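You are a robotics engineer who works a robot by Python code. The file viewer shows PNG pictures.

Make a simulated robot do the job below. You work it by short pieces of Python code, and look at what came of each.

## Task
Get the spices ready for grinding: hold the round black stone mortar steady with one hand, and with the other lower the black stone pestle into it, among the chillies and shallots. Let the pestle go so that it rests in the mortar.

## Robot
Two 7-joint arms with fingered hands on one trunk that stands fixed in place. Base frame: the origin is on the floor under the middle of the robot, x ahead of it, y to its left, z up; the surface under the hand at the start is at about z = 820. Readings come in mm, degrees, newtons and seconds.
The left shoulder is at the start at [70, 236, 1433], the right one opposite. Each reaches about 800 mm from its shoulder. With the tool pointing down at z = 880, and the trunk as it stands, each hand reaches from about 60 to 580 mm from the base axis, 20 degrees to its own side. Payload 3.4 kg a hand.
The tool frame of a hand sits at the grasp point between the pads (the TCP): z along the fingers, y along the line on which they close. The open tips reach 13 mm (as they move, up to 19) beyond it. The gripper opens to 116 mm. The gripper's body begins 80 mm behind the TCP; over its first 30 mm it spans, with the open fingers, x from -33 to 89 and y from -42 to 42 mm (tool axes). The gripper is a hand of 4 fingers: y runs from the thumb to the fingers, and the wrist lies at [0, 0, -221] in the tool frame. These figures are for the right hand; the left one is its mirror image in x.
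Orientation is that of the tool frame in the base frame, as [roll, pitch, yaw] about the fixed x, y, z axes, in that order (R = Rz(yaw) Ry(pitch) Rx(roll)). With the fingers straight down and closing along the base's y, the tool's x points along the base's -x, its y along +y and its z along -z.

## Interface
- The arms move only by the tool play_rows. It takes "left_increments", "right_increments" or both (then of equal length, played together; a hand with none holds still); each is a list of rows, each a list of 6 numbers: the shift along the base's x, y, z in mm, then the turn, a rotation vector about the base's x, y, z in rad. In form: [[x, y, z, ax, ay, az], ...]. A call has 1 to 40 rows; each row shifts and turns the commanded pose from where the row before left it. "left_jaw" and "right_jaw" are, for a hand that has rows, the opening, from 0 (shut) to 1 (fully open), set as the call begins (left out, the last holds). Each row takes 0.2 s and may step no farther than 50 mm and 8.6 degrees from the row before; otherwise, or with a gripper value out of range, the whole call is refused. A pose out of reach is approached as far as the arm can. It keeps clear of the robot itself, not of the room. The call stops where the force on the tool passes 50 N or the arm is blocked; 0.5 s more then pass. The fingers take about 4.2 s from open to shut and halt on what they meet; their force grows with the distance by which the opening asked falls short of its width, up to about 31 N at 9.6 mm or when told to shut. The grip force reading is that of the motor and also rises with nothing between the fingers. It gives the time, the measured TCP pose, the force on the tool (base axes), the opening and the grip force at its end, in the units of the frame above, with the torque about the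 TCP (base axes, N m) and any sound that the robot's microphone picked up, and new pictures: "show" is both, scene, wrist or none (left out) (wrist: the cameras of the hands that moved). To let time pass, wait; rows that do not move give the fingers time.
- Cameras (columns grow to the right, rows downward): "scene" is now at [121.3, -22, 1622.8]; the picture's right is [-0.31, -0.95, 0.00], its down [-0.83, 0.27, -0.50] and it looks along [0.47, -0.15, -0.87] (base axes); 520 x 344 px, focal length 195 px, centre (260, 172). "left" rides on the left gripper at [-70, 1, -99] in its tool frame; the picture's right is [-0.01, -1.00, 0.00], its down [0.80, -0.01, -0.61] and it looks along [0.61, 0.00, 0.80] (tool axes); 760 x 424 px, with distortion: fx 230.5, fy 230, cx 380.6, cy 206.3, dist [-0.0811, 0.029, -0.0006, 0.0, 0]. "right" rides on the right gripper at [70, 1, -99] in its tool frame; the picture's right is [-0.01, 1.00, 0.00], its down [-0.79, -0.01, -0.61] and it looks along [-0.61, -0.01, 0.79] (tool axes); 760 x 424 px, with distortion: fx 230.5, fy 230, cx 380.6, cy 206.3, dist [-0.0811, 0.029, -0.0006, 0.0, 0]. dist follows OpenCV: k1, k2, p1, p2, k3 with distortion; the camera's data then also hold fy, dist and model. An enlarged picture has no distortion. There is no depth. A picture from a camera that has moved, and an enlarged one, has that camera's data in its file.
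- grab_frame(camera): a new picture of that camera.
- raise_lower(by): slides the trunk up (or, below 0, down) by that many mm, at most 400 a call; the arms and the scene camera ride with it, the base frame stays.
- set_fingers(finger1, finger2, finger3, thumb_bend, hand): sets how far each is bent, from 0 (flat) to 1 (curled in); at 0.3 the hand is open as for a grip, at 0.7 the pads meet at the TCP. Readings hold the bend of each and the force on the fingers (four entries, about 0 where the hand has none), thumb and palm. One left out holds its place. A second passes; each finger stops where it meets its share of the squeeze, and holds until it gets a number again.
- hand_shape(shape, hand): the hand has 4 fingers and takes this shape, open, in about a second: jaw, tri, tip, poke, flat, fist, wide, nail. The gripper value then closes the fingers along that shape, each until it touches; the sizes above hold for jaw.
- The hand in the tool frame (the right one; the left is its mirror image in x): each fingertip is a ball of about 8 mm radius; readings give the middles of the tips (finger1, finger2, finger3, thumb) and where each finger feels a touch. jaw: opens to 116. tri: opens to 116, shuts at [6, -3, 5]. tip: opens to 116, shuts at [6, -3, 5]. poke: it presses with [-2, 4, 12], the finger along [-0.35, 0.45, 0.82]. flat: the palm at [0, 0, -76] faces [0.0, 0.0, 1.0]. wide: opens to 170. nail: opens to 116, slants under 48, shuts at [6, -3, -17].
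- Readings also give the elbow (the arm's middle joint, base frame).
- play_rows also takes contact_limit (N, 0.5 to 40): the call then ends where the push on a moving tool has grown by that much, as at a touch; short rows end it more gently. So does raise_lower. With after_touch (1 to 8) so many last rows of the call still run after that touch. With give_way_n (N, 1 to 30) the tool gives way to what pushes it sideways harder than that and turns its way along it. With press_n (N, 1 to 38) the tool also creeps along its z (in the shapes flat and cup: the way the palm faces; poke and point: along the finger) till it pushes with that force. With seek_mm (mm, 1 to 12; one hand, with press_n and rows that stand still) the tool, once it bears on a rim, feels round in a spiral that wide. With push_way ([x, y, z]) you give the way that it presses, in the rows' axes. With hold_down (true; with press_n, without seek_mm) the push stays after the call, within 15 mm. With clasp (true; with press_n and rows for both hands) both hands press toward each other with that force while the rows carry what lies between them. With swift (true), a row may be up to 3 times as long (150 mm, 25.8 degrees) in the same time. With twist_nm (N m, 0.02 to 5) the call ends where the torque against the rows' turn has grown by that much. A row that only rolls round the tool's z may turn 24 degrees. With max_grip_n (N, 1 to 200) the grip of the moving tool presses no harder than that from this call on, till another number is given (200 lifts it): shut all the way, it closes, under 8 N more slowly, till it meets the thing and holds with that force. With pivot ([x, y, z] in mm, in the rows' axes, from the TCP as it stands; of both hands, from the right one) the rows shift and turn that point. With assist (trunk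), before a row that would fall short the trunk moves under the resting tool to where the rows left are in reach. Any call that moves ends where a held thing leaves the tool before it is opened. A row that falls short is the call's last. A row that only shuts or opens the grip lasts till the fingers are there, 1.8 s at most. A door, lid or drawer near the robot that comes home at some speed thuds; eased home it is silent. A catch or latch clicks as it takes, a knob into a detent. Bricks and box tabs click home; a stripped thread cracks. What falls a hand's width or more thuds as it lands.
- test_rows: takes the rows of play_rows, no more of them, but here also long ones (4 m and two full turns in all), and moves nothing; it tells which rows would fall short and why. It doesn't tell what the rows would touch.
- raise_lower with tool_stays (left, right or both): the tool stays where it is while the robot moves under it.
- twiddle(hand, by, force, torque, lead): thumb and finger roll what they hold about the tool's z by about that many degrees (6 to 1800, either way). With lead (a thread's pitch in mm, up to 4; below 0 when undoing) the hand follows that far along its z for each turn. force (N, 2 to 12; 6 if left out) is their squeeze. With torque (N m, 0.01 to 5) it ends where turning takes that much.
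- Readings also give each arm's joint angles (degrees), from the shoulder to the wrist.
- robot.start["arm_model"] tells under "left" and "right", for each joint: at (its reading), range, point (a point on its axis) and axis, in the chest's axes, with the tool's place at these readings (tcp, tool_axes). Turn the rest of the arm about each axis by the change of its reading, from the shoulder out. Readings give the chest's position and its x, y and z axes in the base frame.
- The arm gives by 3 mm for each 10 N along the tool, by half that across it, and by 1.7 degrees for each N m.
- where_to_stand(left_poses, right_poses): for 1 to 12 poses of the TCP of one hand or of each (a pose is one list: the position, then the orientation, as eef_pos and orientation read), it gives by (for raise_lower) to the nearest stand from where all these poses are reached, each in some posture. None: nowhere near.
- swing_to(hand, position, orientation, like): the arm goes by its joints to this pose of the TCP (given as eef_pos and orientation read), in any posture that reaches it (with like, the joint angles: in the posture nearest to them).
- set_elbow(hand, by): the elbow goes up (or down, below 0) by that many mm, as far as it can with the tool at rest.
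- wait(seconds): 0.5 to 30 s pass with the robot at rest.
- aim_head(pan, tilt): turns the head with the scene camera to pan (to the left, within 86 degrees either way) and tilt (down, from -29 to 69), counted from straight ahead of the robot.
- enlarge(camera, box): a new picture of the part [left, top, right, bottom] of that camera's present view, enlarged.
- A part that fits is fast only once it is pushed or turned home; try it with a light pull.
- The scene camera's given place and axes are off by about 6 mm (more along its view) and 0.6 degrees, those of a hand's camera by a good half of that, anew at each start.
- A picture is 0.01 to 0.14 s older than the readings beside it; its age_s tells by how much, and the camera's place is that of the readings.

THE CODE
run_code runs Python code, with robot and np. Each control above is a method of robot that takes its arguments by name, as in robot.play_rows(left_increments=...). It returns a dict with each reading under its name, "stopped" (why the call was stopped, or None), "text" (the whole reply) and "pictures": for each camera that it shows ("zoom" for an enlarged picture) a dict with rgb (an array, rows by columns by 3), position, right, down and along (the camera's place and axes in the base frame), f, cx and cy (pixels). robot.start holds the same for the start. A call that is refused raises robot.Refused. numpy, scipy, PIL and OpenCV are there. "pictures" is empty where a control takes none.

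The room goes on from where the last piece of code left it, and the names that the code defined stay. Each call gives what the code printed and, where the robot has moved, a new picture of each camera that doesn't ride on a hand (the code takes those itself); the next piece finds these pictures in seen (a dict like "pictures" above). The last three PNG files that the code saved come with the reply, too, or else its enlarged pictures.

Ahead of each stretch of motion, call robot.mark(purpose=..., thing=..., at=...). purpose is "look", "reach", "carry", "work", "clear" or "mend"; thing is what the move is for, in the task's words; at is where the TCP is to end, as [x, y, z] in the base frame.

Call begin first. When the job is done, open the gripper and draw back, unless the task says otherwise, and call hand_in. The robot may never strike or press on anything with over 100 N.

Request:
begin()

```text
The code runs in /workdir/runs/start0.
time: 0.0
left_eef_pos: [551.6, 144.7, 1191.5]
left_orientation: [180.0, -0.1, -180.0]
left_ft_force: [0.8, -0.4, 0.6]
left_torque: [0.02, 0.0, 0.03]
left_gripper_width: 115.9
left_finger_force: 0.0
left_shape: jaw
left_bend: [0.3, 0.3, 0.3, 0.3]
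left_finger forces: [0.1, 0.1, 0.1, 0.0, 0.0, 0.1]
left_fingertips: [[-18.7, 66.1, 4.9], [19.3, 66.1, 4.7], [19.2, -66.1, 5.4], [-18.9, -66.2, 5.0]]
left_joint angles: [89.9, 30.2, -93.3, 77.8, -89.5, 86.7, -42.4]
left_elbow: [320.1, 349.5, 1429.6]
right_eef_pos: [511.0, -250.3, 1084.7]
right_orientation: [179.9, -0.1, -180.0]
right_ft_force: [-0.8, -0.3, -0.6]
right_torque: [-0.02, 0.0, 0.01]
right_gripper_width: 115.7
right_finger_force: 0.1
right_shape: jaw
right_bend: [0.3, 0.3, 0.3, 0.3]
right_finger forces: [0.0, 0.0, 0.0, 0.0, 0.0, 0.0]
right_fingertips: [[18.9, 66.0, 4.7], [-19.1, 65.9, 4.9], [-18.6, -65.9, 4.8], [18.6, -65.5, 4.8]]
right_joint angles: [39.7, 35.9, -39.3, 88.0, 50.0, -100.7, -59.9]
right_elbow: [235.2, -381.6, 1270.3]
trunk travel left (down, up): [-940.0, 0.0]
chest position: [4.7, -0.1, 1433.2]
chest axes: [[1.0, -0.0004, -0.0033], [0.0004, 1.0, 0.0003], [0.0033, -0.0003, 1.0]]
head pan, tilt: [-18.0, 60.1]
at 0 s; pictures: scene
```

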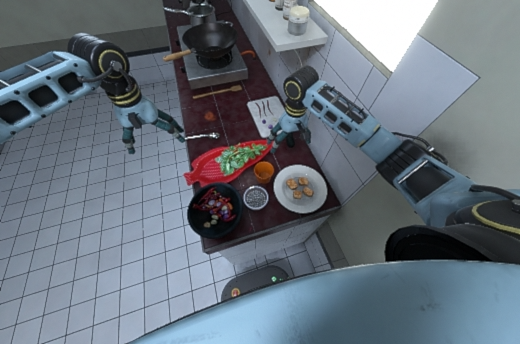

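```python
from PIL import Image
import json
print(robot.start.keys())
s=robot.start['pictures']['scene']
print({k:v for k,v in s.items() if k!='rgb'})
a=robot.enlarge(camera='scene',box=[170,130,320,260])
Image.fromarray(a['pictures']['zoom']['rgb']).save('a.png')
print({k:v for k,v in a['pictures']['zoom'].items() if k!='rgb'})
l0=robot.grab_frame(camera='left')['pictures']['left']; Image.fromarray(l0['rgb']).save('l.png')
r0=robot.grab_frame(camera='right')['pictures']['right']; Image.fromarray(r0['rgb']).save('r.png')
print({k:v for k,v in r0.items() if k!='rgb'})
print({k:v for k,v in l0.items() if k!='rgb'})
print(robot.start['arm_model'])
```

```text
dict_keys(['stopped', 'text', 'time', 'left_eef_pos', 'left_orientation', 'left_ft_force', 'left_torque', 'left_gripper_width', 'left_finger_force', 'left_shape', 'left_bend', 'left_finger forces', 'left_fingertips', 'left_joint angles', 'left_elbow', 'right_eef_pos', 'right_orientation', 'right_ft_force', 'right_torque', 'right_gripper_width', 'right_finger_force', 'right_shape', 'right_bend', 'right_finger forces', 'right_fingertips', 'right_joint angles', 'right_elbow', 'trunk travel left (down, up)', 'chest position', 'chest axes', 'head pan, tilt', 'pictures', 'arm_model'])
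{'position': array([ 121.3,  -22. , 1622.8]), 'right': array([-3.098e-01, -9.508e-01,  7.000e-04]), 'down': array([-0.8256,  0.2686, -0.4962]), 'along': array([ 0.4716, -0.1543, -0.8682]), 'f': 195.0, 'cx': 260.0, 'cy': 172.0, 'age_s': 0.089}
{'position': array([ 121.3,  -22. , 1622.8]), 'right': array([-3.098e-01, -9.508e-01,  7.000e-04]), 'down': array([-0.8256,  0.2686, -0.4962]), 'along': array([ 0.4716, -0.1543, -0.8682]), 'f': 515.9, 'cx': 299.7, 'cy': 111.1, 'age_s': 0.089}
{'position': array([ 440.8, -249.6, 1183.5]), 'right': array([ 8.3e-03,  1.0e+00, -8.0e-04]), 'down': array([ 0.7952, -0.006 ,  0.6063]), 'along': array([ 0.6063, -0.0057, -0.7953]), 'f': 230.5, 'cx': 380.6, 'cy': 206.3, 'fy': 230.0, 'dist': array([-0.0811,  0.029 , -0.0006,  0.    ,  0.    ]), 'model': 'radial', 'age_s': 0.08}
{'position': array([ 621.6,  143.6, 1291.3]), 'right': array([ 0.0091, -1.    , -0.0016]), 'down': array([-0.7939, -0.0082,  0.608 ]), 'along': array([-0.608 , -0.0044, -0.7939]), 'f': 230.5, 'cx': 380.6, 'cy': 206.3, 'fy': 230.0, 'dist': array([-0.0811,  0.029 , -0.0006,  0.    ,  0.    ]), 'model': 'radial', 'age_s': 0.063}
{'left': {'at': [89.92, 30.19, -93.3, 77.75, -89.46, 86.66, -42.43], 'range': [[-66.0, 170.0], [-23.0, 147.0], [-147.0, 147.0], [2.0, 144.0], [-164.0, 164.0], [-115.0, 115.0], [-172.0, 172.0]], 'point': [[65.3, 169.7, 0.3], [65.3, 236.6, 0.2], [136.3, 277.8, 0.4], [316.1, 349.4, -1.0], [402.8, 297.1, -5.9], [541.9, 145.1, -17.2], [542.2, 145.1, -72.2]], 'axis': [[0.0, -1.0, 0.0003], [-0.0019, 0.0003, 1.0], [-0.8643, -0.5029, -0.0015], [-0.0271, 0.0495, -0.9984], [-0.6741, 0.7366, 0.0548], [0.7379, 0.6749, 0.0039], [-0.0053, 0.0, 1.0]], 'slides': [False, False, False, False, False, False, False], 'tcp': [543.0, 145.1, -238.6], 'tool_axes': [[-1.0, -0.0003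, -0.0053], [-0.0003, 1.0, 0.0], [0.0053, 0.0, -1.0]]}, 'right': {'at': [39.73, 35.9, -39.26, 88.01, 50.05, -100.73, -59.93], 'range': [[-66.0, 170.0], [-23.0, 147.0], [-147.0, 147.0], [2.0, 144.0], [-164.0, 164.0], [-115.0, 115.0], [-172.0, 172.0]], 'point': [[65.3, -168.7, 0.4], [65.3, -235.6, 0.4], [108.0, -283.8, -50.6], [231.4, -381.4, -163.4], [327.9, -350.9, -162.9], [503.3, -249.4, -123.6], [503.5, -249.4, -178.6]], 'axis': [[0.0, -1.0, 0.0003], [-0.7669, -0.0002, -0.6417], [0.5198, -0.5866, -0.6211], [0.1939, -0.627, 0.7545], [0.8495, 0.492, 0.1905], [0.5006, -0.8656, 0.0031], [0.0054, -0.0004, -1.0]], 'slides': [False, False, False, False, False, False, False], 'tcp': [504.4, -249.5, -345.0], 'tool_axes': [[-1.0, 0.0004, -0.0054], [0.0004, 1.0, -0.0004], [0.0054, -0.0004, -1.0]]}}
at 0 s; pictures: a.png, l.png, r.png
```

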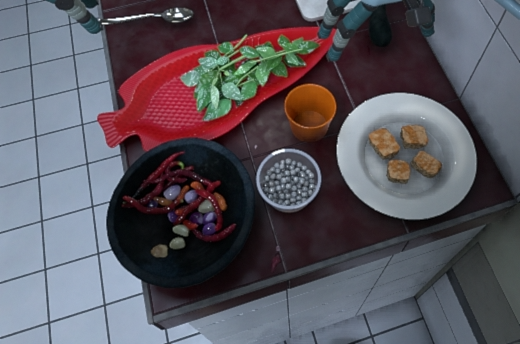

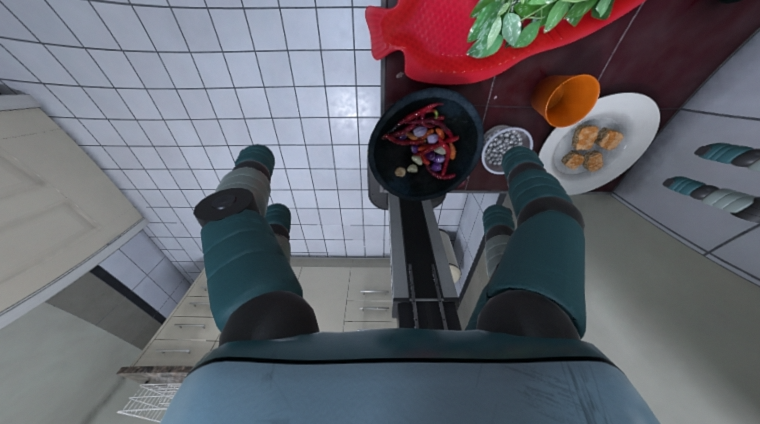

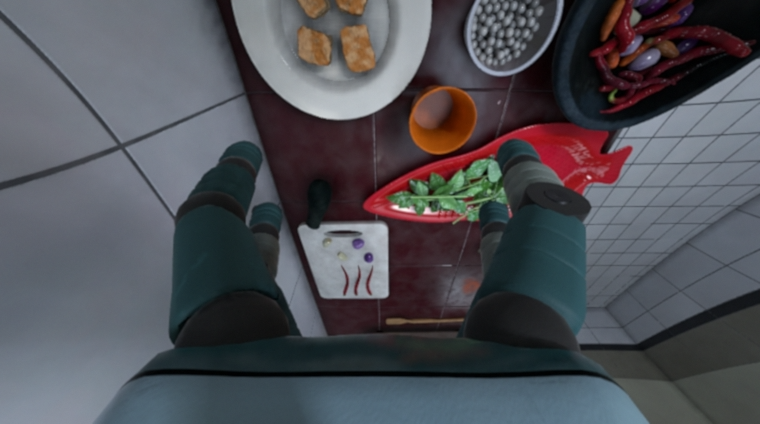

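```python
def zoom(cam,box,name,scale=1):
    p=robot.enlarge(camera=cam,box=box)['pictures']['zoom']
    im=Image.fromarray(p['rgb'])
    if scale!=1: im=im.resize((int(im.width*scale),int(im.height*scale)),Image.LANCZOS)
    im.save(name)
    print(name,p['rgb'].shape,{k:v for k,v in p.items() if k!='rgb'})
    return p
def bright(p,name,g=0.5,scale=1):
    a=(255*(p['rgb']/255.)**g).astype(np.uint8)
    im=Image.fromarray(a)
    if scale!=1: im=im.resize((int(im.width*scale),int(im.height*scale)),Image.LANCZOS)
    im.save(name)
zr=zoom('right',[255,165,381,235],'a.png');bright(zr,'a.png',0.6)
zs=zoom('scene',[245,105,325,158],'b.png');bright(zs,'b.png',0.6,2)
zl=zoom('left',[320,80,540,205],'c.png');bright(zl,'c.png',0.6)
```

```text
a.png (422, 760, 3) {'position': array([ 440.8, -249.6, 1183.5]), 'right': array([ 8.3e-03,  1.0e+00, -8.0e-04]), 'down': array([ 0.7952, -0.006 ,  0.6063]), 'along': array([ 0.6063, -0.0057, -0.7953]), 'f': 1351.8, 'cx': 756.1, 'cy': 248.2, 'age_s': 0.08}
b.png (344, 520, 3) {'position': array([ 121.3,  -22. , 1622.8]), 'right': array([-3.098e-01, -9.508e-01,  7.000e-04]), 'down': array([-0.8256,  0.2686, -0.4962]), 'along': array([ 0.4716, -0.1543, -0.8682]), 'f': 1265.4, 'cx': 97.7, 'cy': 434.9, 'age_s': 0.089}
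c.png (422, 760, 3) {'position': array([ 621.6,  143.6, 1291.3]), 'right': array([ 0.0091, -1.    , -0.0016]), 'down': array([-0.7939, -0.0082,  0.608 ]), 'along': array([-0.608 , -0.0044, -0.7939]), 'f': 738.7, 'cx': 211.5, 'cy': 425.3, 'age_s': 0.063}
at 0 s; pictures: a.png, b.png, c.png
```

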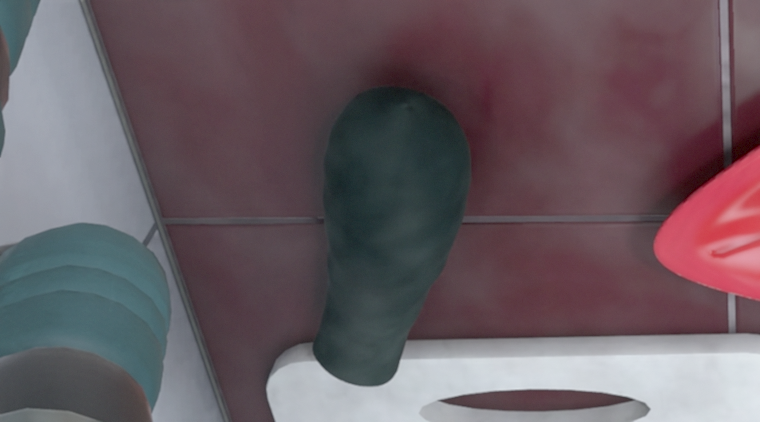

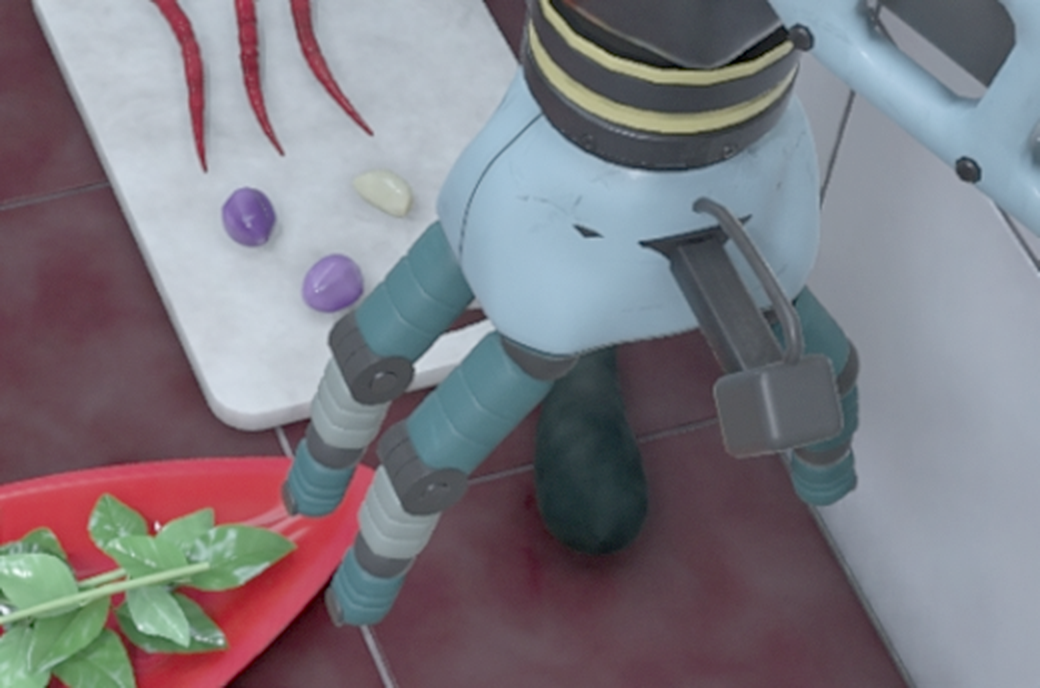

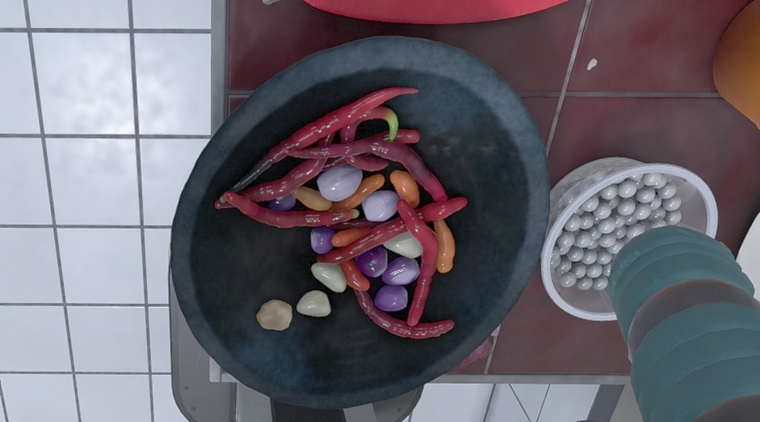

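```python
import cv2
def ray(p,u,v):
    if 'dist' in p and p.get('dist') is not None:
        K=np.array([[p['f'],0,p['cx']],[0,p.get('fy',p['f']),p['cy']],[0,0,1.]])
        x,y=cv2.undistortPointsIter(np.array([[[u,v]]],float),K,np.array(p['dist'],float),None,None,(3,100,1e-9))[0,0]
    else:
        x=(u-p['cx'])/p['f'];y=(v-p['cy'])/p['f']
    d=np.array(p['along'])+x*np.array(p['right'])+y*np.array(p['down'])
    return np.array(p['position'],float),d/np.linalg.norm(d)
def onz(p,u,v,z):
    o,d=ray(p,u,v);return o+d*(z-o[2])/d[2]
def tri(*obs):
    A=np.zeros((3,3));b=np.zeros(3);R=[]
    for p,u,v in obs:
        o,d=ray(p,u,v);M=np.eye(3)-np.outer(d,d);A+=M;b+=M@o;R.append((o,M))
    x=np.linalg.solve(A,b)
    return x.round(1),[round(float(np.linalg.norm(M@(x-o))),1) for o,M in R]
def proj(p,X):
    X=np.atleast_2d(X)-p['position']
    z=X@p['along'];x=X@p['right']/z;y=X@p['down']/z
    if p.get('dist') is not None:
        k1,k2,p1,p2,k3=p['dist'];r2=x*x+y*y;k=1+k1*r2+k2*r2*r2
        x,y=x*k+2*p1*x*y+p2*(r2+2*x*x),y*k+p1*(r2+2*y*y)+2*p2*x*y
    return np.c_[p['cx']+p['f']*x,p['cy']+p.get('fy',p['f'])*y]
np.set_printoptions(suppress=True,precision=3)
print('fish nose',tri((zr,655,247),(zs,375/2,470/2)))
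for z in (820,840,860,900):
    print(z,'R big',onz(zr,397,160,z),'R small',onz(zr,357,360,z),'S big',onz(zs,592/2,495/2,z),'S neck',onz(zs,587/2,360/2,z))
print(tri((zr,397,160),(zs,592/2,495/2)))
print('tile line',onz(zr,300,220,820),onz(zr,600,218,820),onz(zs,500/2,473/2,820),onz(zs,680/2,430/2,820))
print('wall',onz(zr,160,220,820),onz(zr,90,0,820),onz(zs,830/2,540/2,820))
za=a['pictures']['zoom']
zr2=zoom('right',[520,0,760,135],'a.png');bright(zr2,'a.png',0.6)
zs2=zoom('scene',[170,178,265,241],'b.png');bright(zs2,'b.png',0.6,2)
zl2=zoom('left',[640,0,760,67],'c.png');bright(zl2,'c.png',0.6)
```

```text
fish nose (array([ 697.4, -283.8,  842.3]), [2.3, 2.3])
820 R big [ 681.296 -367.604  820.   ] R small [ 767.554 -396.69   820.   ] S big [ 672.243 -368.616  820.   ] S neck [ 737.893 -393.57   820.   ]
840 R big [ 668.063 -361.112  840.   ] R small [ 749.576 -388.597  840.   ] S big [ 658.517 -359.981  840.   ] S neck [ 722.532 -384.313  840.   ]
860 R big [ 654.831 -354.619  860.   ] R small [ 731.597 -380.504  860.   ] S big [ 644.792 -351.345  860.   ] S neck [ 707.171 -375.056  860.   ]
900 R big [ 628.367 -341.634  900.   ] R small [ 695.641 -364.318  900.   ] S big [ 617.341 -334.075  900.   ] S neck [ 676.449 -356.543  900.   ]
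(array([ 670.8, -364.8,  828.9]), [3.9, 3.9])
tile line [ 704.942 -403.959  820.   ] [ 704.891 -304.003  820.   ] [ 693.962 -337.759  820.   ] [ 691.952 -415.307  820.   ]
wall [ 704.583 -450.589  820.   ] [ 623.79  -449.093  820.   ] [ 622.454 -449.417  820.   ]
a.png (422, 760, 3) {'position': array([ 440.8, -249.6, 1183.5]), 'right': array([ 0.008,  1.   , -0.001]), 'down': array([ 0.795, -0.006,  0.606]), 'along': array([ 0.606, -0.006, -0.795]), 'f': 658.1, 'cx': -367.2, 'cy': 624.2, 'age_s': 0.08}
b.png (344, 520, 3) {'position': array([ 121.3,  -22. , 1622.8]), 'right': array([-0.31 , -0.951,  0.001]), 'down': array([-0.826,  0.269, -0.496]), 'along': array([ 0.472, -0.154, -0.868]), 'f': 1064.5, 'cx': 492.1, 'cy': -32.8, 'age_s': 0.089}
c.png (422, 760, 3) {'position': array([ 621.6,  143.6, 1291.3]), 'right': array([ 0.009, -1.   , -0.002]), 'down': array([-0.794, -0.008,  0.608]), 'along': array([-0.608, -0.004, -0.794]), 'f': 1258.9, 'cx': -1374.2, 'cy': 1169.3, 'age_s': 0.063}
at 0 s; pictures: a.png, b.png, c.png
```

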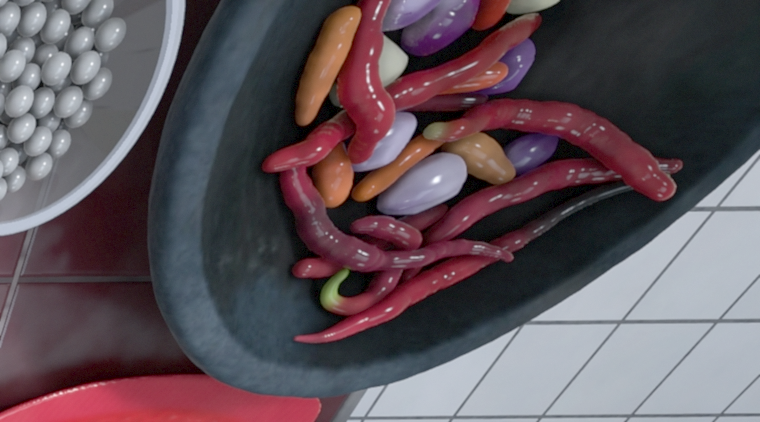

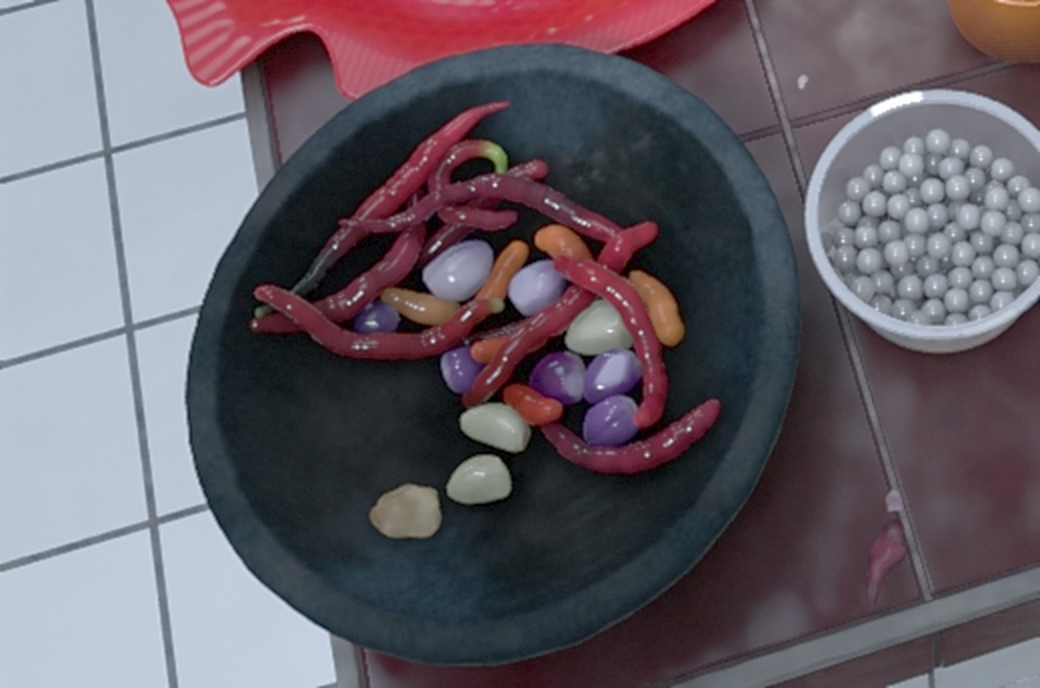

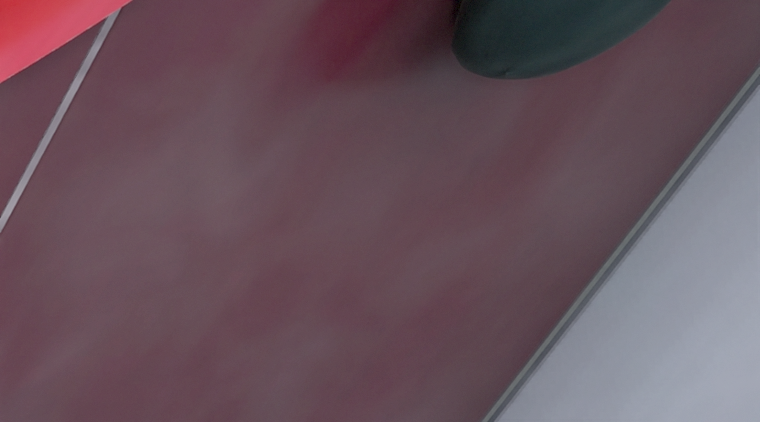

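```python
from scipy.optimize import least_squares
rimS=[(188,390),(205,305),(250,210),(300,138),(380,85),(460,55),(540,44),(620,56),(700,100),(760,165),(795,250),(801,310),(785,410),(745,500),(680,580),(600,632),(520,659),(440,664),(360,648),(280,598),(225,530),(195,455)]
rimS=[(u/2,v/2) for u,v in rimS]
rimL=[(170,255),(180,195),(215,133),(260,85),(320,50),(390,36),(450,46),(500,78),(535,128),(550,185),(540,260),(505,320),(460,363),(400,395),(330,408),(270,397),(220,365),(185,315)]
rimR=[(148,230),(160,135),(190,60),(220,5),(155,295),(190,360),(250,392),(310,398),(400,382),(500,338),(600,272),(700,205),(755,158)]
def res(x):
    out=[]
    for p,pts in ((zs2,rimS),(zl,rimL),(zr2,rimR)):
        for u,v in pts:
            q=onz(p,u,v,x[2]);out.append(np.hypot(q[0]-x[0],q[1]-x[1])-x[3])
    return out
f=least_squares(res,[370,60,880,110]);print(f.x,np.round(f.fun,1))
for nm,p,pts in (('S',zs2,rimS),('L',zl,rimL),('R',zr2,rimR)):
    for z in (860,875,890):
        Q=np.array([onz(p,u,v,z) for u,v in pts])
        g=least_squares(lambda x:np.hypot(Q[:,0]-x[0],Q[:,1]-x[1])-x[2],[370,60,110]);print(nm,z,g.x,np.std(g.fun).round(2))
print('big shallot',tri((zs2,458/2,270/2),(zl,340,182),(zr2,423,185)),tri((zl,340,182),(zr2,423,185)))
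print('tip chilli',tri((zs2,509/2,104/2),(zl,418,90),(zr2,294,339)),tri((zl,418,90),(zr2,294,339)))
print('chilli2',tri((zs2,655/2,230/2),(zl,465,201),(zr2,265,166)))
print('chilli3',tri((zs2,258/2,291/2),(zl,226,195),(zr2,670,193)))
print('nut',tri((zs2,406/2,512/2),(zl,274,315)))
print('garlic',tri((zs2,480/2,480/2),(zl,314,304)),tri((zs2,496/2,427/2),(zl,329,277)))
print('shallots',tri((zs2,558/2,378/2),(zl,372,261)),tri((zs2,611/2,422/2),(zl,391,298)))
print('crumb',tri((zs2,802/2,81/2),(zl,592,64)))
print('tilecross',tri((zs2,786/2,123/2),(zl,563,94),(zr2,15,279)),tri((zl,563,94),(zr2,15,279)))
for u,v in [(453,40),(505,78),(600,50),(668,0),(460,0)]:
    print(onz(zl2,u,v,820),onz(zl2,u,v,840),onz(zl2,u,v,860))
print('wall L',onz(zl2,490,415,820),onz(zl2,755,85,820))
print('board',onz(zr,500,338,820),onz(zr,500,357,830),onz(zr,268,385,830))
```

```text
[429.279  62.052 873.252 114.854] [  0.4  -3.3  -5.3  -2.2  -3.6  -3.8  -3.   -3.4  -5.5  -6.4  -6.6  -6.5
  -4.8  -0.9   3.9   6.5   8.3   8.8   8.8   6.5   4.1   2.1  -9.3  -8.6
  -6.8  -1.9   3.3   7.5   9.7   9.4   8.    6.7   4.5   1.   -1.2  -2.6
  -3.1  -5.   -8.2 -10.3  -1.5  -1.   -2.6  -4.1  -0.7   1.1   1.8   2.3
   2.9   1.8  -0.3   5.6   7.4]
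S 860 [429.388  67.333 116.274] 2.71
S 875 [423.329  65.576 113.987] 2.66
S 890 [417.271  63.82  111.701] 2.6
L 860 [428.518  51.929 117.56 ] 2.3
L 875 [435.234  55.117 113.471] 2.22
L 890 [441.949  58.305 109.383] 2.14
R 860 [429.696  78.635 120.737] 1.83
R 875 [430.211  63.416 115.139] 1.74
R 890 [430.726  48.196 109.54 ] 1.66
big shallot (array([465. ,  73.3, 856. ]), [6.5, 8.6, 3.1]) (array([467.9,  69. , 861.7]), [4.7, 4.7])
tip chilli (array([520.1,  40.1, 872.7]), [6.7, 8.3, 3.2]) (array([522.7,  37. , 878.2]), [4.5, 4.5])
chilli2 (array([456.6,  -1.2, 862.2]), [7.2, 8.5, 3.5])
chilli3 (array([466.5, 140.9, 883.4]), [5.8, 8.2, 3.4])
nut (array([377.6, 106.8, 853.7]), [7.0, 7.0])
garlic (array([383. ,  80. , 848.1]), [7.1, 7.1]) (array([401.6,  71.2, 845.3]), [6.8, 6.8])
shallots (array([413.2,  44.9, 845.7]), [7.2, 7.2]) (array([389.1,  29.6, 850.2]), [7.1, 7.1])
crumb (array([523.6, -77.1, 809.3]), [7.1, 7.1])
tilecross (array([505.6, -62.3, 815.9]), [6.4, 8.5, 3.3]) (array([508.2, -64. , 822.2]), [4.9, 4.9])
[ 662.834 -365.232  820.   ] [ 661.084 -343.639  840.   ] [ 659.334 -322.046  860.   ]
[ 655.003 -387.062  820.   ] [ 653.585 -364.543  840.   ] [ 652.168 -342.024  860.   ]
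[ 661.128 -408.183  820.   ] [ 659.451 -384.768  840.   ] [ 657.774 -361.353  860.   ]
[ 671.512 -416.949  820.   ] [ 669.394 -393.162  840.   ] [ 667.276 -369.374  860.   ]
[ 671.001 -359.841  820.   ] [ 668.905 -338.477  840.   ] [ 666.808 -317.113  860.   ]
wall L [ 573.34  -457.543  820.   ] [ 654.15  -459.198  820.   ]
board [ 757.437 -343.765  820.   ] [ 757.536 -342.26   830.   ] [ 770.267 -426.617  830.   ]
at 0 s; pictures: none, as the robot has not moved
```

```python
from scipy.spatial.transform import Rotation as Rot
st=dict(robot.start)
def pose(h,s=None):
    s=s or st
    return np.array(s[h+'_eef_pos'],float),Rot.from_euler('xyz',s[h+'_orientation'],degrees=True)
DOWN=Rot.from_matrix(np.diag([-1.,1,-1]))
def Rz(a):return Rot.from_euler('z',a,degrees=True)
def Ry(a):return Rot.from_euler('y',a,degrees=True)
def Rx(a):return Rot.from_euler('x',a,degrees=True)
def ease(n):
    t=np.linspace(0,1,n+1);return t*t*(3-2*t)
def rows(p0,R0,p1,R1,n):
    s=np.diff(ease(n));d=np.r_[np.array(p1)-p0,(R1*R0.inv()).as_rotvec()]
    return (s[:,None]*d).tolist()
def P6(p,R):return [float(x) for x in list(p)+list(R.as_euler('xyz',degrees=True))]
for t in (18,20,22,25,28):
    Rr=Rz(-19)*Ry(-t)*DOWN
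    try: print(t,Rr.as_matrix()[:,2],robot.where_to_stand(right_poses=[P6([686,-367,846],Rr)])['text'])
    except Exception as e: print(t,e)
RL=Rz(14)*Rx(-42)*DOWN;print(RL.as_matrix())
RR=Rz(-19)*Ry(-22)*DOWN
tr=robot.test_rows(left_increments=rows(*pose('left'),[393,205,1160],RL,12),right_increments=rows(*pose('right'),[686,-367,1090],RR,12))
print(tr)
zsh=zoom('scene',[250,0,370,80],'a.png',2)
zc=zoom('scene',[235,145,340,215],'b.png',2)
zrf=zoom('right',[160,100,600,345],'c.png',1.5)
```

```text
18 [ 0.292 -0.101 -0.951] by: None
20 [ 0.323 -0.111 -0.94 ] by: None
22 [ 0.354 -0.122 -0.927] by: -400.0
25 [ 0.4   -0.138 -0.906] by: -400.0
28 [ 0.444 -0.153 -0.883] by: -400.0
[[-0.97  -0.18   0.162]
 [-0.242  0.721 -0.649]
 [ 0.    -0.669 -0.743]]
{'stopped': None, 'text': 'every row is in reach\nleft fingertips at the last pose, as now bent (base frame): [[398.0, 254.0, 1112.0], [362.0, 245.0, 1112.0], [385.0, 150.0, 1201.0], [422.0, 159.0, 1201.0]]\nright fingertips at the last pose, as now bent (base frame): [[692.0, -299.0, 1079.0], [725.0, -310.0, 1093.0], [682.0, -435.0, 1093.0], [649.0, -424.0, 1079.0]]', 'every row is in reach': '', 'left fingertips at the last pose, as now bent (base frame)': [[398.0, 254.0, 1112.0], [362.0, 245.0, 1112.0], [385.0, 150.0, 1201.0], [422.0, 159.0, 1201.0]], 'right fingertips at the last pose, as now bent (base frame)': [[692.0, -299.0, 1079.0], [725.0, -310.0, 1093.0], [682.0, -435.0, 1093.0], [649.0, -424.0, 1079.0]], 'pictures': {}}
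a.png (344, 520, 3) {'position': array([ 121.3,  -22. , 1622.8]), 'right': array([-0.31 , -0.951,  0.001]), 'down': array([-0.826,  0.269, -0.496]), 'along': array([ 0.472, -0.154, -0.868]), 'f': 838.3, 'cx': 45.0, 'cy': 739.6, 'age_s': 0.089}
b.png (344, 520, 3) {'position': array([ 121.3,  -22. , 1622.8]), 'right': array([-0.31 , -0.951,  0.001]), 'down': array([-0.826,  0.269, -0.496]), 'along': array([ 0.472, -0.154, -0.868]), 'f': 958.1, 'cx': 124.9, 'cy': 132.7, 'age_s': 0.089}
c.png (422, 760, 3) {'position': array([ 440.8, -249.6, 1183.5]), 'right': array([ 0.008,  1.   , -0.001]), 'down': array([ 0.795, -0.006,  0.606]), 'along': array([ 0.606, -0.006, -0.795]), 'f': 373.4, 'cx': 380.9, 'cy': 182.3, 'age_s': 0.08}
at 0 s; pictures: scene, a.png, b.png, c.png
```

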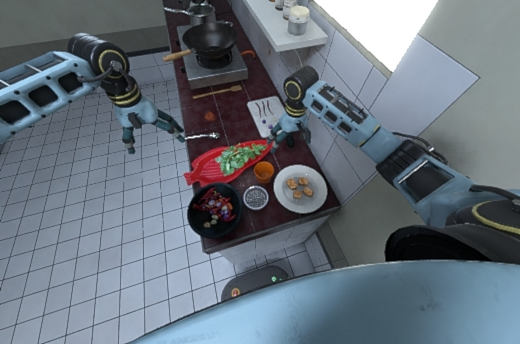

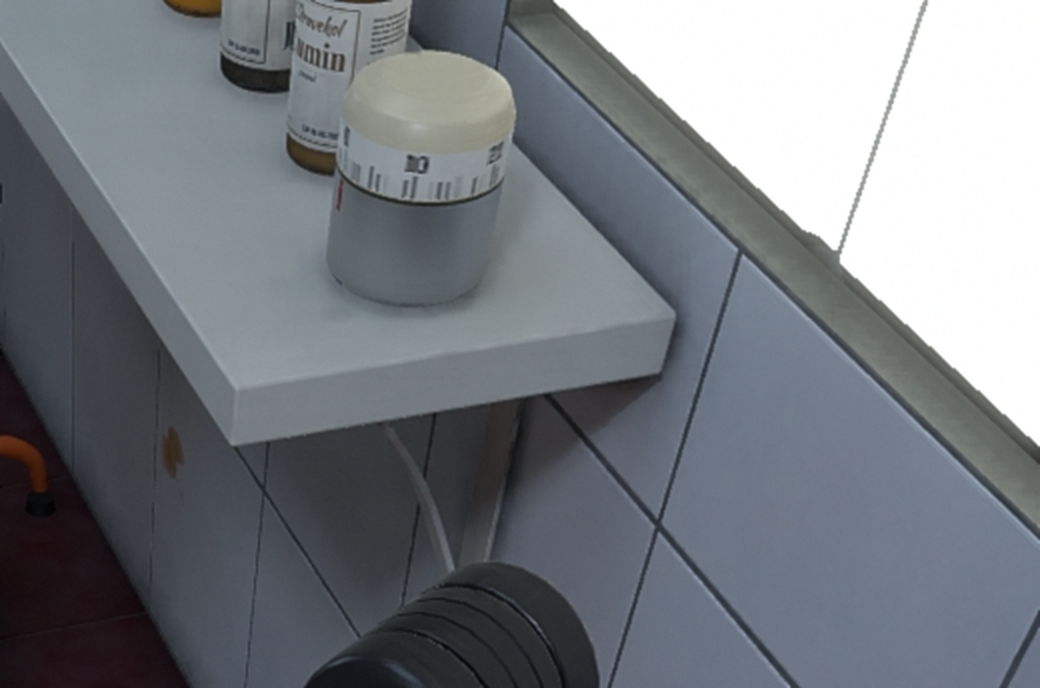

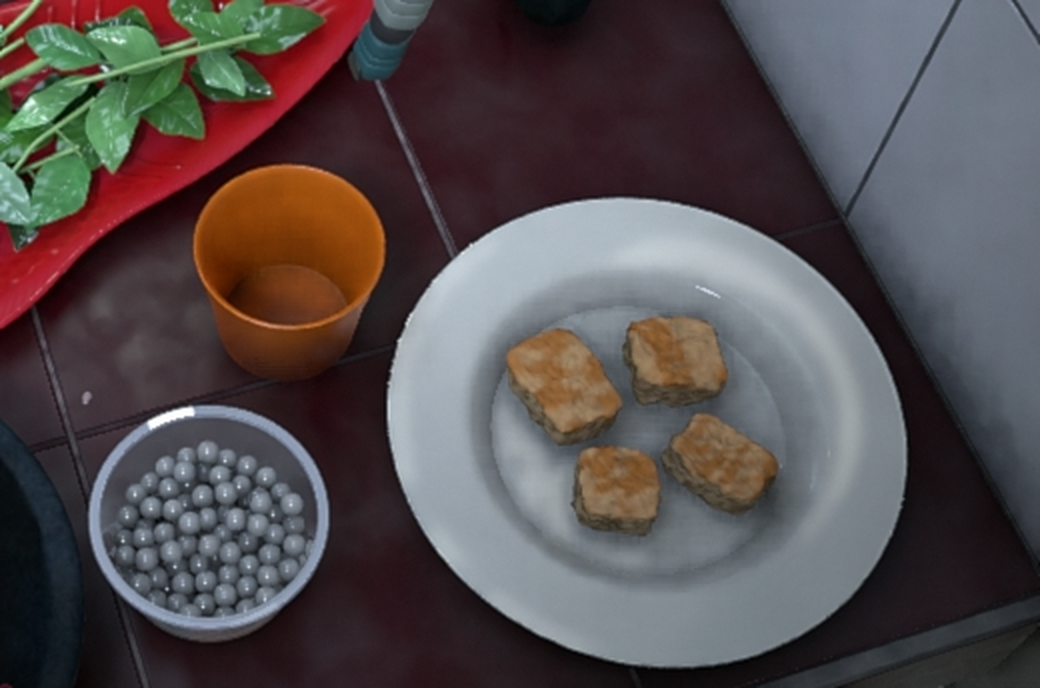

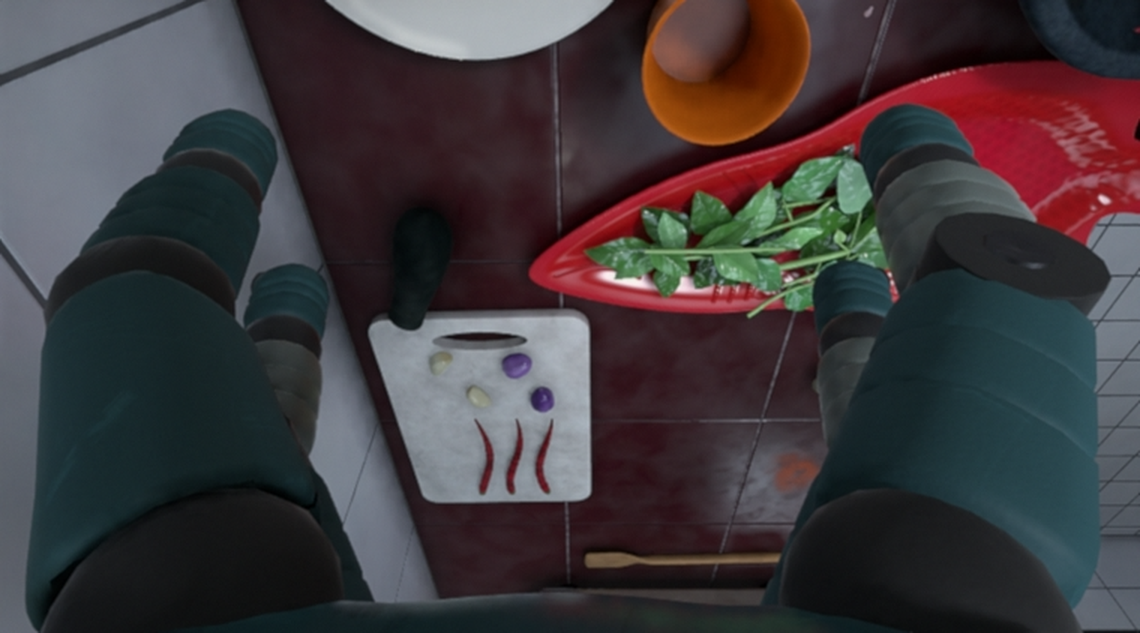

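```python
def ony(p,u,v,y):
    o,d=ray(p,u,v);return o+d*(y-o[1])/d[1]
c=ony(zsh,675/2,313/2,-450);print('shelf',c,onz(zsh,237/2,388/2,c[2]),ony(zsh,660/2,373/2,-450),'bracket',ony(zsh,515/2,420/2,-450))
def circ(obs,x0):
    def res(x):
        return [np.hypot(*(onz(p,u,v,x[2])[:2]-x[:2]))-x[3] for p,pts in obs for u,v in pts]
    f=least_squares(res,x0);return f.x,np.std(f.fun)
h=lambda L,k=2:[(u/k,v/k) for u,v in L]
print('cup',circ([(zc,h([(194,245),(290,164),(386,245),(290,331)])),(l0,[(548,110),(583,74),(600,88),(560,127)]),(r0,[(409,122),(440,154),(477,115),(447,86)])],[540,-180,900,38]))
print('bowl',circ([(zc,h([(89,520),(205,405),(329,515),(210,631)])),(zl,[(542,270),(650,164),(718,215),(600,321)]),(r0,[(465,35),(500,76),(563,5)])],[440,-120,870,45]))
print('counter left edge',onz(zl,212,100,820),onz(zl,228,100,820),onz(zs2,245/2,100/2,820),'near',onz(zl,560,383,820),onz(zs2,900/2,635/2,820))
for t in (20,22,24,26):
  for z in (1060,1090,1120,1150,1180):
    RR=Rz(-19)*Ry(-t)*DOWN
    out=[]
    for x in (686,692,698):
        tr=robot.test_rows(right_increments=rows(*pose('right'),[x,-367-(x-686)/3,z],RR,12))
        out.append(tr['text'].split('\n')[0][:60])
    print(t,z,out)
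```

```text
shelf [ 717.785 -450.    1290.257] [ 720.139 -273.595 1290.257] [ 716.79  -450.    1269.443] bracket [ 814.156 -450.    1202.724]
cup (array([ 532.674, -175.922,  888.818,   42.758]), np.float64(6.24382770945118))
bowl (array([ 429.347, -106.334,  864.526,   51.488]), np.float64(5.525779639581202))
counter left edge [506.894 142.949 820.   ] [506.985 133.334 820.   ] [577.068 152.108 820.   ] near [ 304.408 -126.693  820.   ] [286.425 -44.031 820.   ]
20 1060 ['every row is in reach', 'right hand would fall short: row 12 (row 12: the arm is stre', 'right hand would fall short: row 11 (row 11: the arm is stre']
20 1090 ['every row is in reach', 'every row is in reach', 'every row is in reach']
20 1120 ['every row is in reach', 'every row is in reach', 'every row is in reach']
20 1150 ['every row is in reach', 'every row is in reach', 'every row is in reach']
20 1180 ['every row is in reach', 'every row is in reach', 'every row is in reach']
22 1060 ['every row is in reach', 'every row is in reach', 'right hand would fall short: row 12 (row 12: the arm is stre']
22 1090 ['every row is in reach', 'every row is in reach', 'every row is in reach']
22 1120 ['every row is in reach', 'every row is in reach', 'every row is in reach']
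22 1150 ['every row is in reach', 'every row is in reach', 'every row is in reach']
22 1180 ['every row is in reach', 'every row is in reach', 'every row is in reach']
24 1060 ['every row is in reach', 'every row is in reach', 'every row is in reach']
24 1090 ['every row is in reach', 'every row is in reach', 'every row is in reach']
24 1120 ['every row is in reach', 'every row is in reach', 'every row is in reach']
24 1150 ['every row is in reach', 'every row is in reach', 'every row is in reach']
24 1180 ['every row is in reach', 'every row is in reach', 'every row is in reach']
26 1060 ['every row is in reach', 'every row is in reach', 'every row is in reach']
26 1090 ['every row is in reach', 'every row is in reach', 'every row is in reach']
26 1120 ['every row is in reach', 'every row is in reach', 'every row is in reach']
26 1150 ['every row is in reach', 'every row is in reach', 'every row is in reach']
26 1180 ['every row is in reach', 'every row is in reach', 'every row is in reach']
at 0 s; pictures: scene
```

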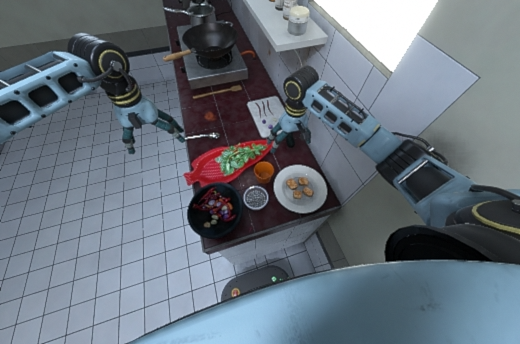

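```python
def upd(r,keys=('eef_pos','orientation','ft_force','torque','gripper_width','finger_force','finger forces','elbow','joint angles')):
    st.update({k:v for k,v in r.items() if k!='pictures'})
    print('t',r.get('time'),'stopped',r['stopped'],'chest',r.get('chest position'))
    for hh in ('left','right'):
        print(' ',hh,{k:r.get(hh+'_'+k) for k in keys})
    return r
RL=Rz(14)*Rx(-42)*DOWN
RR=Rz(-19)*Ry(-22)*DOWN
robot.mark(purpose='reach',thing='black stone pestle (right hand) and mortar (left hand)',at=[662,-359,912])
r=upd(robot.play_rows(left_increments=rows(*pose('left'),[395,200,1156],RL,12),right_increments=rows(*pose('right'),[662,-359,1152],RR,12),left_jaw=0.5,right_jaw=0.68,show='wrist'))
l1=r['pictures']['left'];r1=r['pictures']['right']
bright(l1,'l.png',0.7);bright(r1,'r.png',0.7)
zr1=zoom('right',[290,0,470,100],'a.png');bright(zr1,'a.png',0.6)
```

```text
t 3.8 stopped None chest [3.1, 0.6, 1433.8]
  left {'eef_pos': [391.5, 200.6, 1156.1], 'orientation': [-138.2, 0.2, -165.9], 'ft_force': [-0.5, 0.0, 0.6], 'torque': [-0.02, 0.01, -0.04], 'gripper_width': 57.4, 'finger_force': 0.0, 'finger forces': [0.0, 0.0, 0.0, 0.0, 0.0, 0.0], 'elbow': [111.3, 504.7, 1416.2], 'joint angles': [66.4, 86.1, -87.9, 124.1, -68.9, 42.9, -55.5]}
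  right {'eef_pos': [660.9, -358.6, 1152.8], 'orientation': [-179.9, 22.0, 161.2], 'ft_force': [0.5, -0.7, 0.5], 'torque': [-0.02, -0.02, 0.02], 'gripper_width': 78.6, 'finger_force': 0.1, 'finger forces': [0.1, 0.1, 0.1, 0.0, 0.1, 0.1], 'elbow': [281.3, -369.3, 1317.2], 'joint angles': [55.3, 32.6, -36.3, 62.5, 37.5, -82.6, -60.2]}
a.png (422, 760, 3) {'position': array([ 564.2, -324.4, 1218.8]), 'right': array([0.331, 0.944, 0.001]), 'down': array([ 0.481, -0.17 ,  0.86 ]), 'along': array([ 0.812, -0.284, -0.51 ]), 'f': 885.3, 'cx': 382.5, 'cy': 837.1, 'age_s': 0.097}
at 4 s; pictures: scene, l.png, r.png, a.png
```

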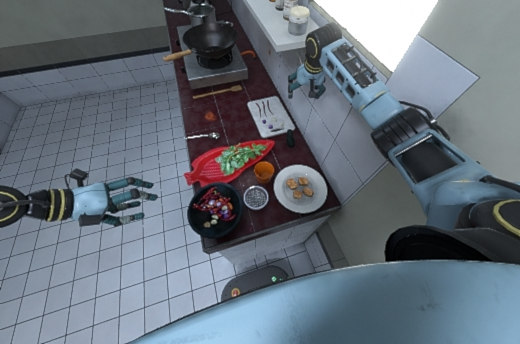

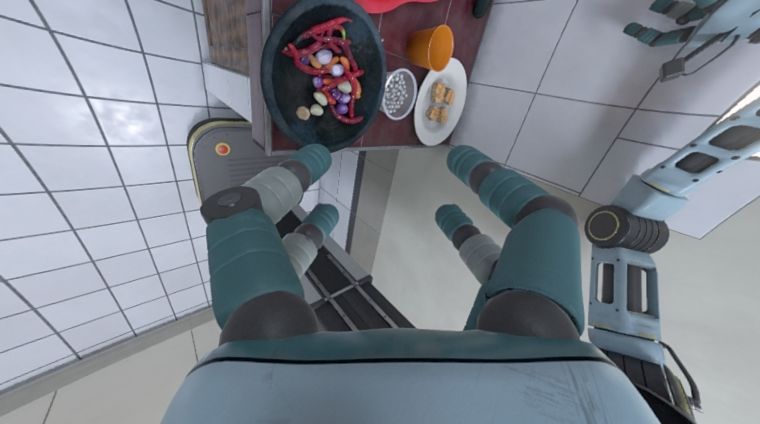

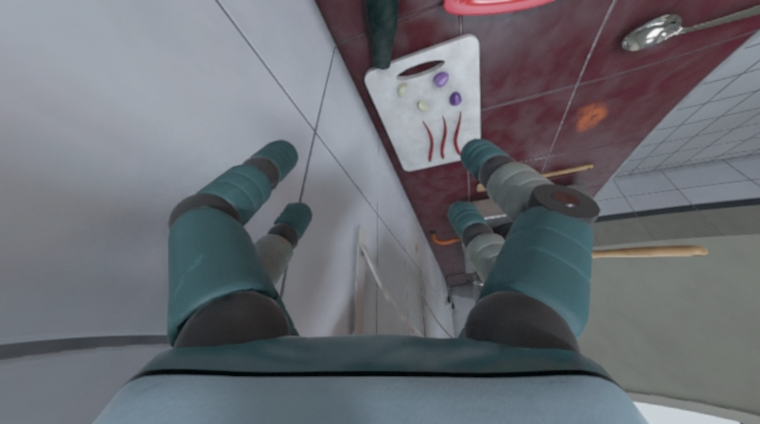

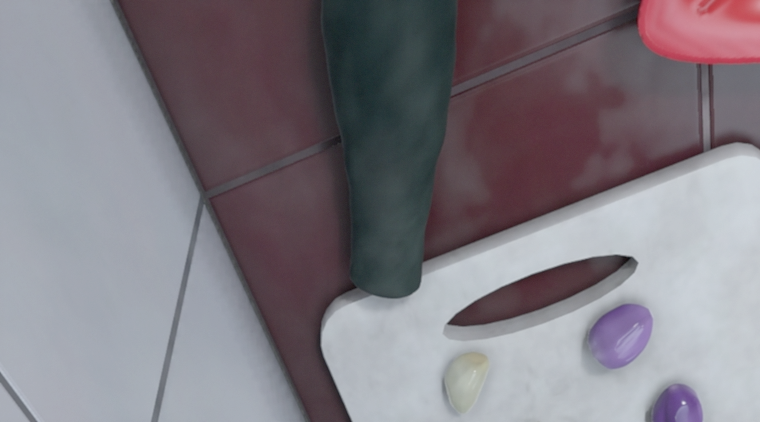

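```python
zs1=zoom('scene',[255,112,331,162],'a.png');bright(zs1,'a.png',0.6,2)
zl1=zoom('left',[430,0,530,56],'b.png');bright(zl1,'b.png',0.6)
zl3=zoom('left',[190,0,470,156],'c.png');bright(zl3,'c.png',0.6,1.5)
print('far end',tri((zr1,388,297),(zr,362,385)))
print('corners',tri((zr1,351,277),(zr,313,347)),tri((zr1,422,284),(zr,397,370)))
print('wall/tile',tri((zr1,207,194),(zr,163,221)))
print('fishnose',tri((zr1,638,22),(zr,655,247)))
print('hole',tri((zr1,444,326),(zr,420,410)))
for u,v in [(323,20),(456,20),(341,140),(443,140),(351,220),(426,220),(351,277),(422,280)]:
    print((u,v),onz(zr1,u,v,840))
```

```text
a.png (344, 520, 3) {'position': array([ 120.2,  -21. , 1622.9]), 'right': array([-0.309, -0.951,  0.001]), 'down': array([-0.825,  0.268, -0.497]), 'along': array([ 0.472, -0.155, -0.868]), 'f': 1333.9, 'cx': 34.2, 'cy': 411.5, 'age_s': 0.073}
b.png (422, 760, 3) {'position': array([ 444.5,  279.9, 1230.1]), 'right': array([ 0.188, -0.721,  0.667]), 'down': array([-0.869,  0.194,  0.454]), 'along': array([-0.457, -0.665, -0.591]), 'f': 1542.8, 'cx': -320.2, 'cy': 1463.5, 'age_s': 0.081}
c.png (422, 760, 3) {'position': array([ 444.5,  279.9, 1230.1]), 'right': array([ 0.188, -0.721,  0.667]), 'down': array([-0.869,  0.194,  0.454]), 'along': array([-0.457, -0.665, -0.591]), 'f': 580.3, 'cx': 514.7, 'cy': 549.2, 'age_s': 0.081}
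far end (array([ 749.2, -385.3,  852. ]), [1.3, 1.3])
corners (array([ 739.4, -399.6,  845.2]), [0.6, 0.6]) (array([ 752.6, -374.1,  842.5]), [0.9, 0.9])
wall/tile (array([ 700.8, -445.5,  826.4]), [0.8, 0.8])
fishnose (array([ 696.6, -283.4,  847.3]), [0.2, 0.2])
hole (array([ 773.1, -370.2,  840.6]), [0.5, 0.5])
(323, 20) [ 664.469 -379.906  840.   ]
(456, 20) [ 678.94  -338.736  840.   ]
(341, 140) [ 697.268 -386.578  840.   ]
(443, 140) [ 709.458 -351.905  840.   ]
(351, 220) [ 722.707 -392.532  840.   ]
(426, 220) [ 732.3   -365.253  840.   ]
(351, 277) [ 742.161 -400.037  840.   ]
(422, 280) [ 752.828 -373.199  840.   ]
at 4 s; pictures: a.png, b.png, c.png
```

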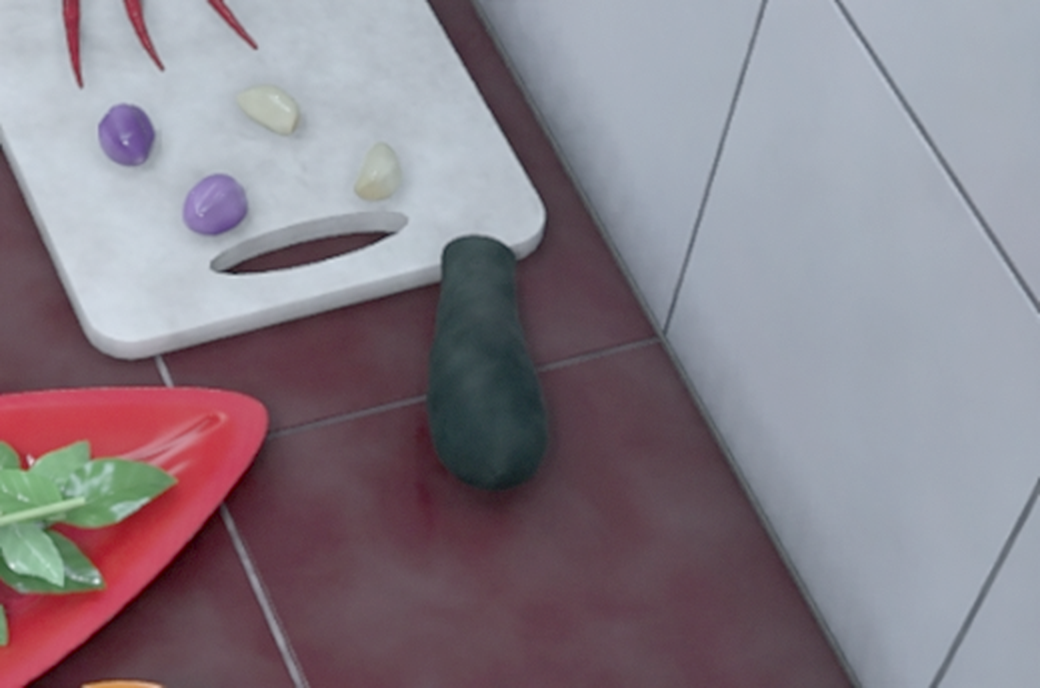

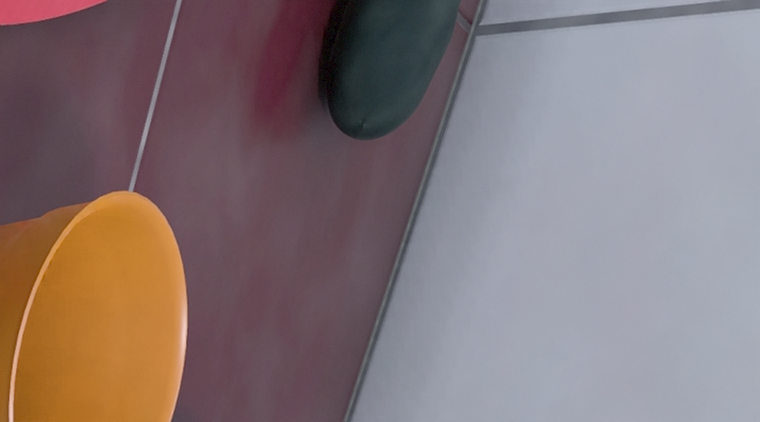

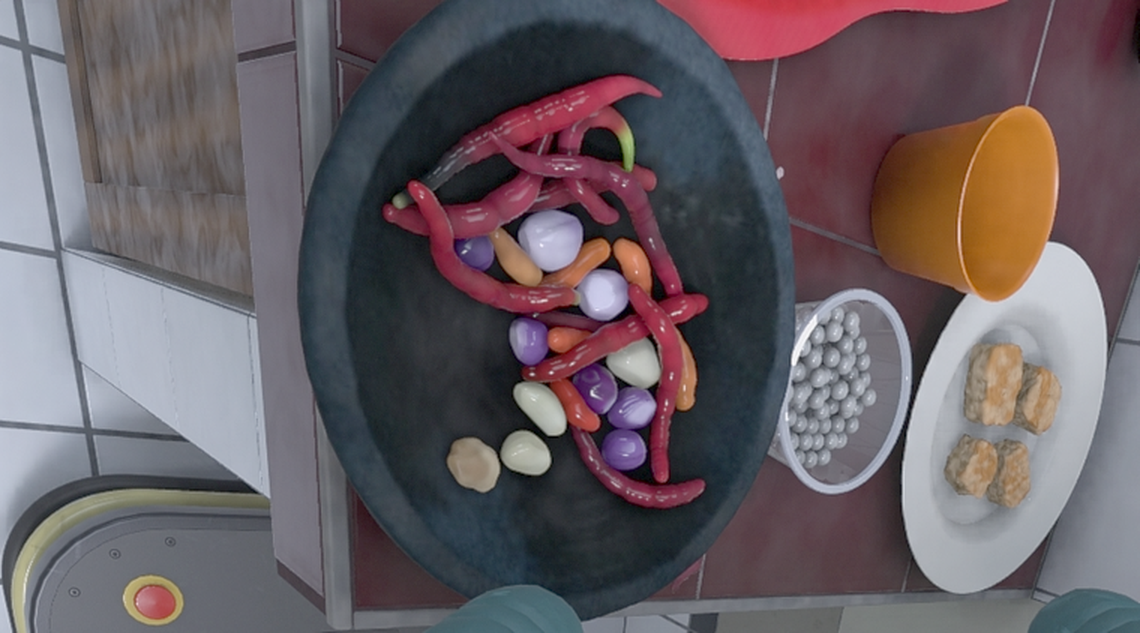

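```python
r=upd(robot.raise_lower(by=-240))
l2=robot.grab_frame(camera='left')['pictures']['left'];r2=robot.grab_frame(camera='right')['pictures']['right']
bright(l2,'l.png',0.6,1.5);bright(r2,'r.png',0.6,1.5)
zs3=zoom('scene',[100,80,300,212],'a.png');bright(zs3,'a.png',0.6,2)
print(r['left_fingertips'],r['right_fingertips'])
```

```text
t 7.1 stopped None chest [2.8, 1.6, 1195.0]
  left {'eef_pos': [391.7, 199.5, 916.1], 'orientation': [-138.2, 0.2, -165.9], 'ft_force': [0.3, 0.0, -0.2], 'torque': [-0.03, -0.01, 0.03], 'gripper_width': 57.4, 'finger_force': 0.0, 'finger forces': [0.0, 0.0, 0.0, 0.0, 0.0, 0.0], 'elbow': [116.3, 506.5, 1177.0], 'joint angles': [67.4, 86.1, -88.9, 124.2, -68.9, 42.8, -55.6]}
  right {'eef_pos': [660.3, -358.6, 913.2], 'orientation': [-179.9, 22.0, 161.2], 'ft_force': [0.3, 0.3, -0.5], 'torque': [0.0, 0.01, 0.04], 'gripper_width': 78.6, 'finger_force': 0.1, 'finger forces': [0.0, 0.0, 0.0, 0.1, 0.0, 0.0], 'elbow': [279.0, -371.5, 1077.6], 'joint angles': [55.3, 32.7, -36.3, 62.4, 37.5, -82.6, -60.3]}
a.png (344, 520, 3) {'position': array([ 119.6,  -21.1, 1383.6]), 'right': array([-0.309, -0.951,  0.001]), 'down': array([-0.825,  0.268, -0.497]), 'along': array([ 0.472, -0.155, -0.868]), 'f': 506.9, 'cx': 416.0, 'cy': 239.6, 'age_s': 0.066}
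[[-18.9, 37.2, 4.7], [19.3, 36.7, 4.8], [19.9, -36.9, 4.8], [-18.6, -37.4, 4.8]] [[19.0, 46.9, 4.3], [-18.7, 46.6, 4.7], [-19.1, -46.8, 3.9], [19.3, -47.6, 4.5]]
at 7 s; pictures: scene, l.png, r.png, a.png
```

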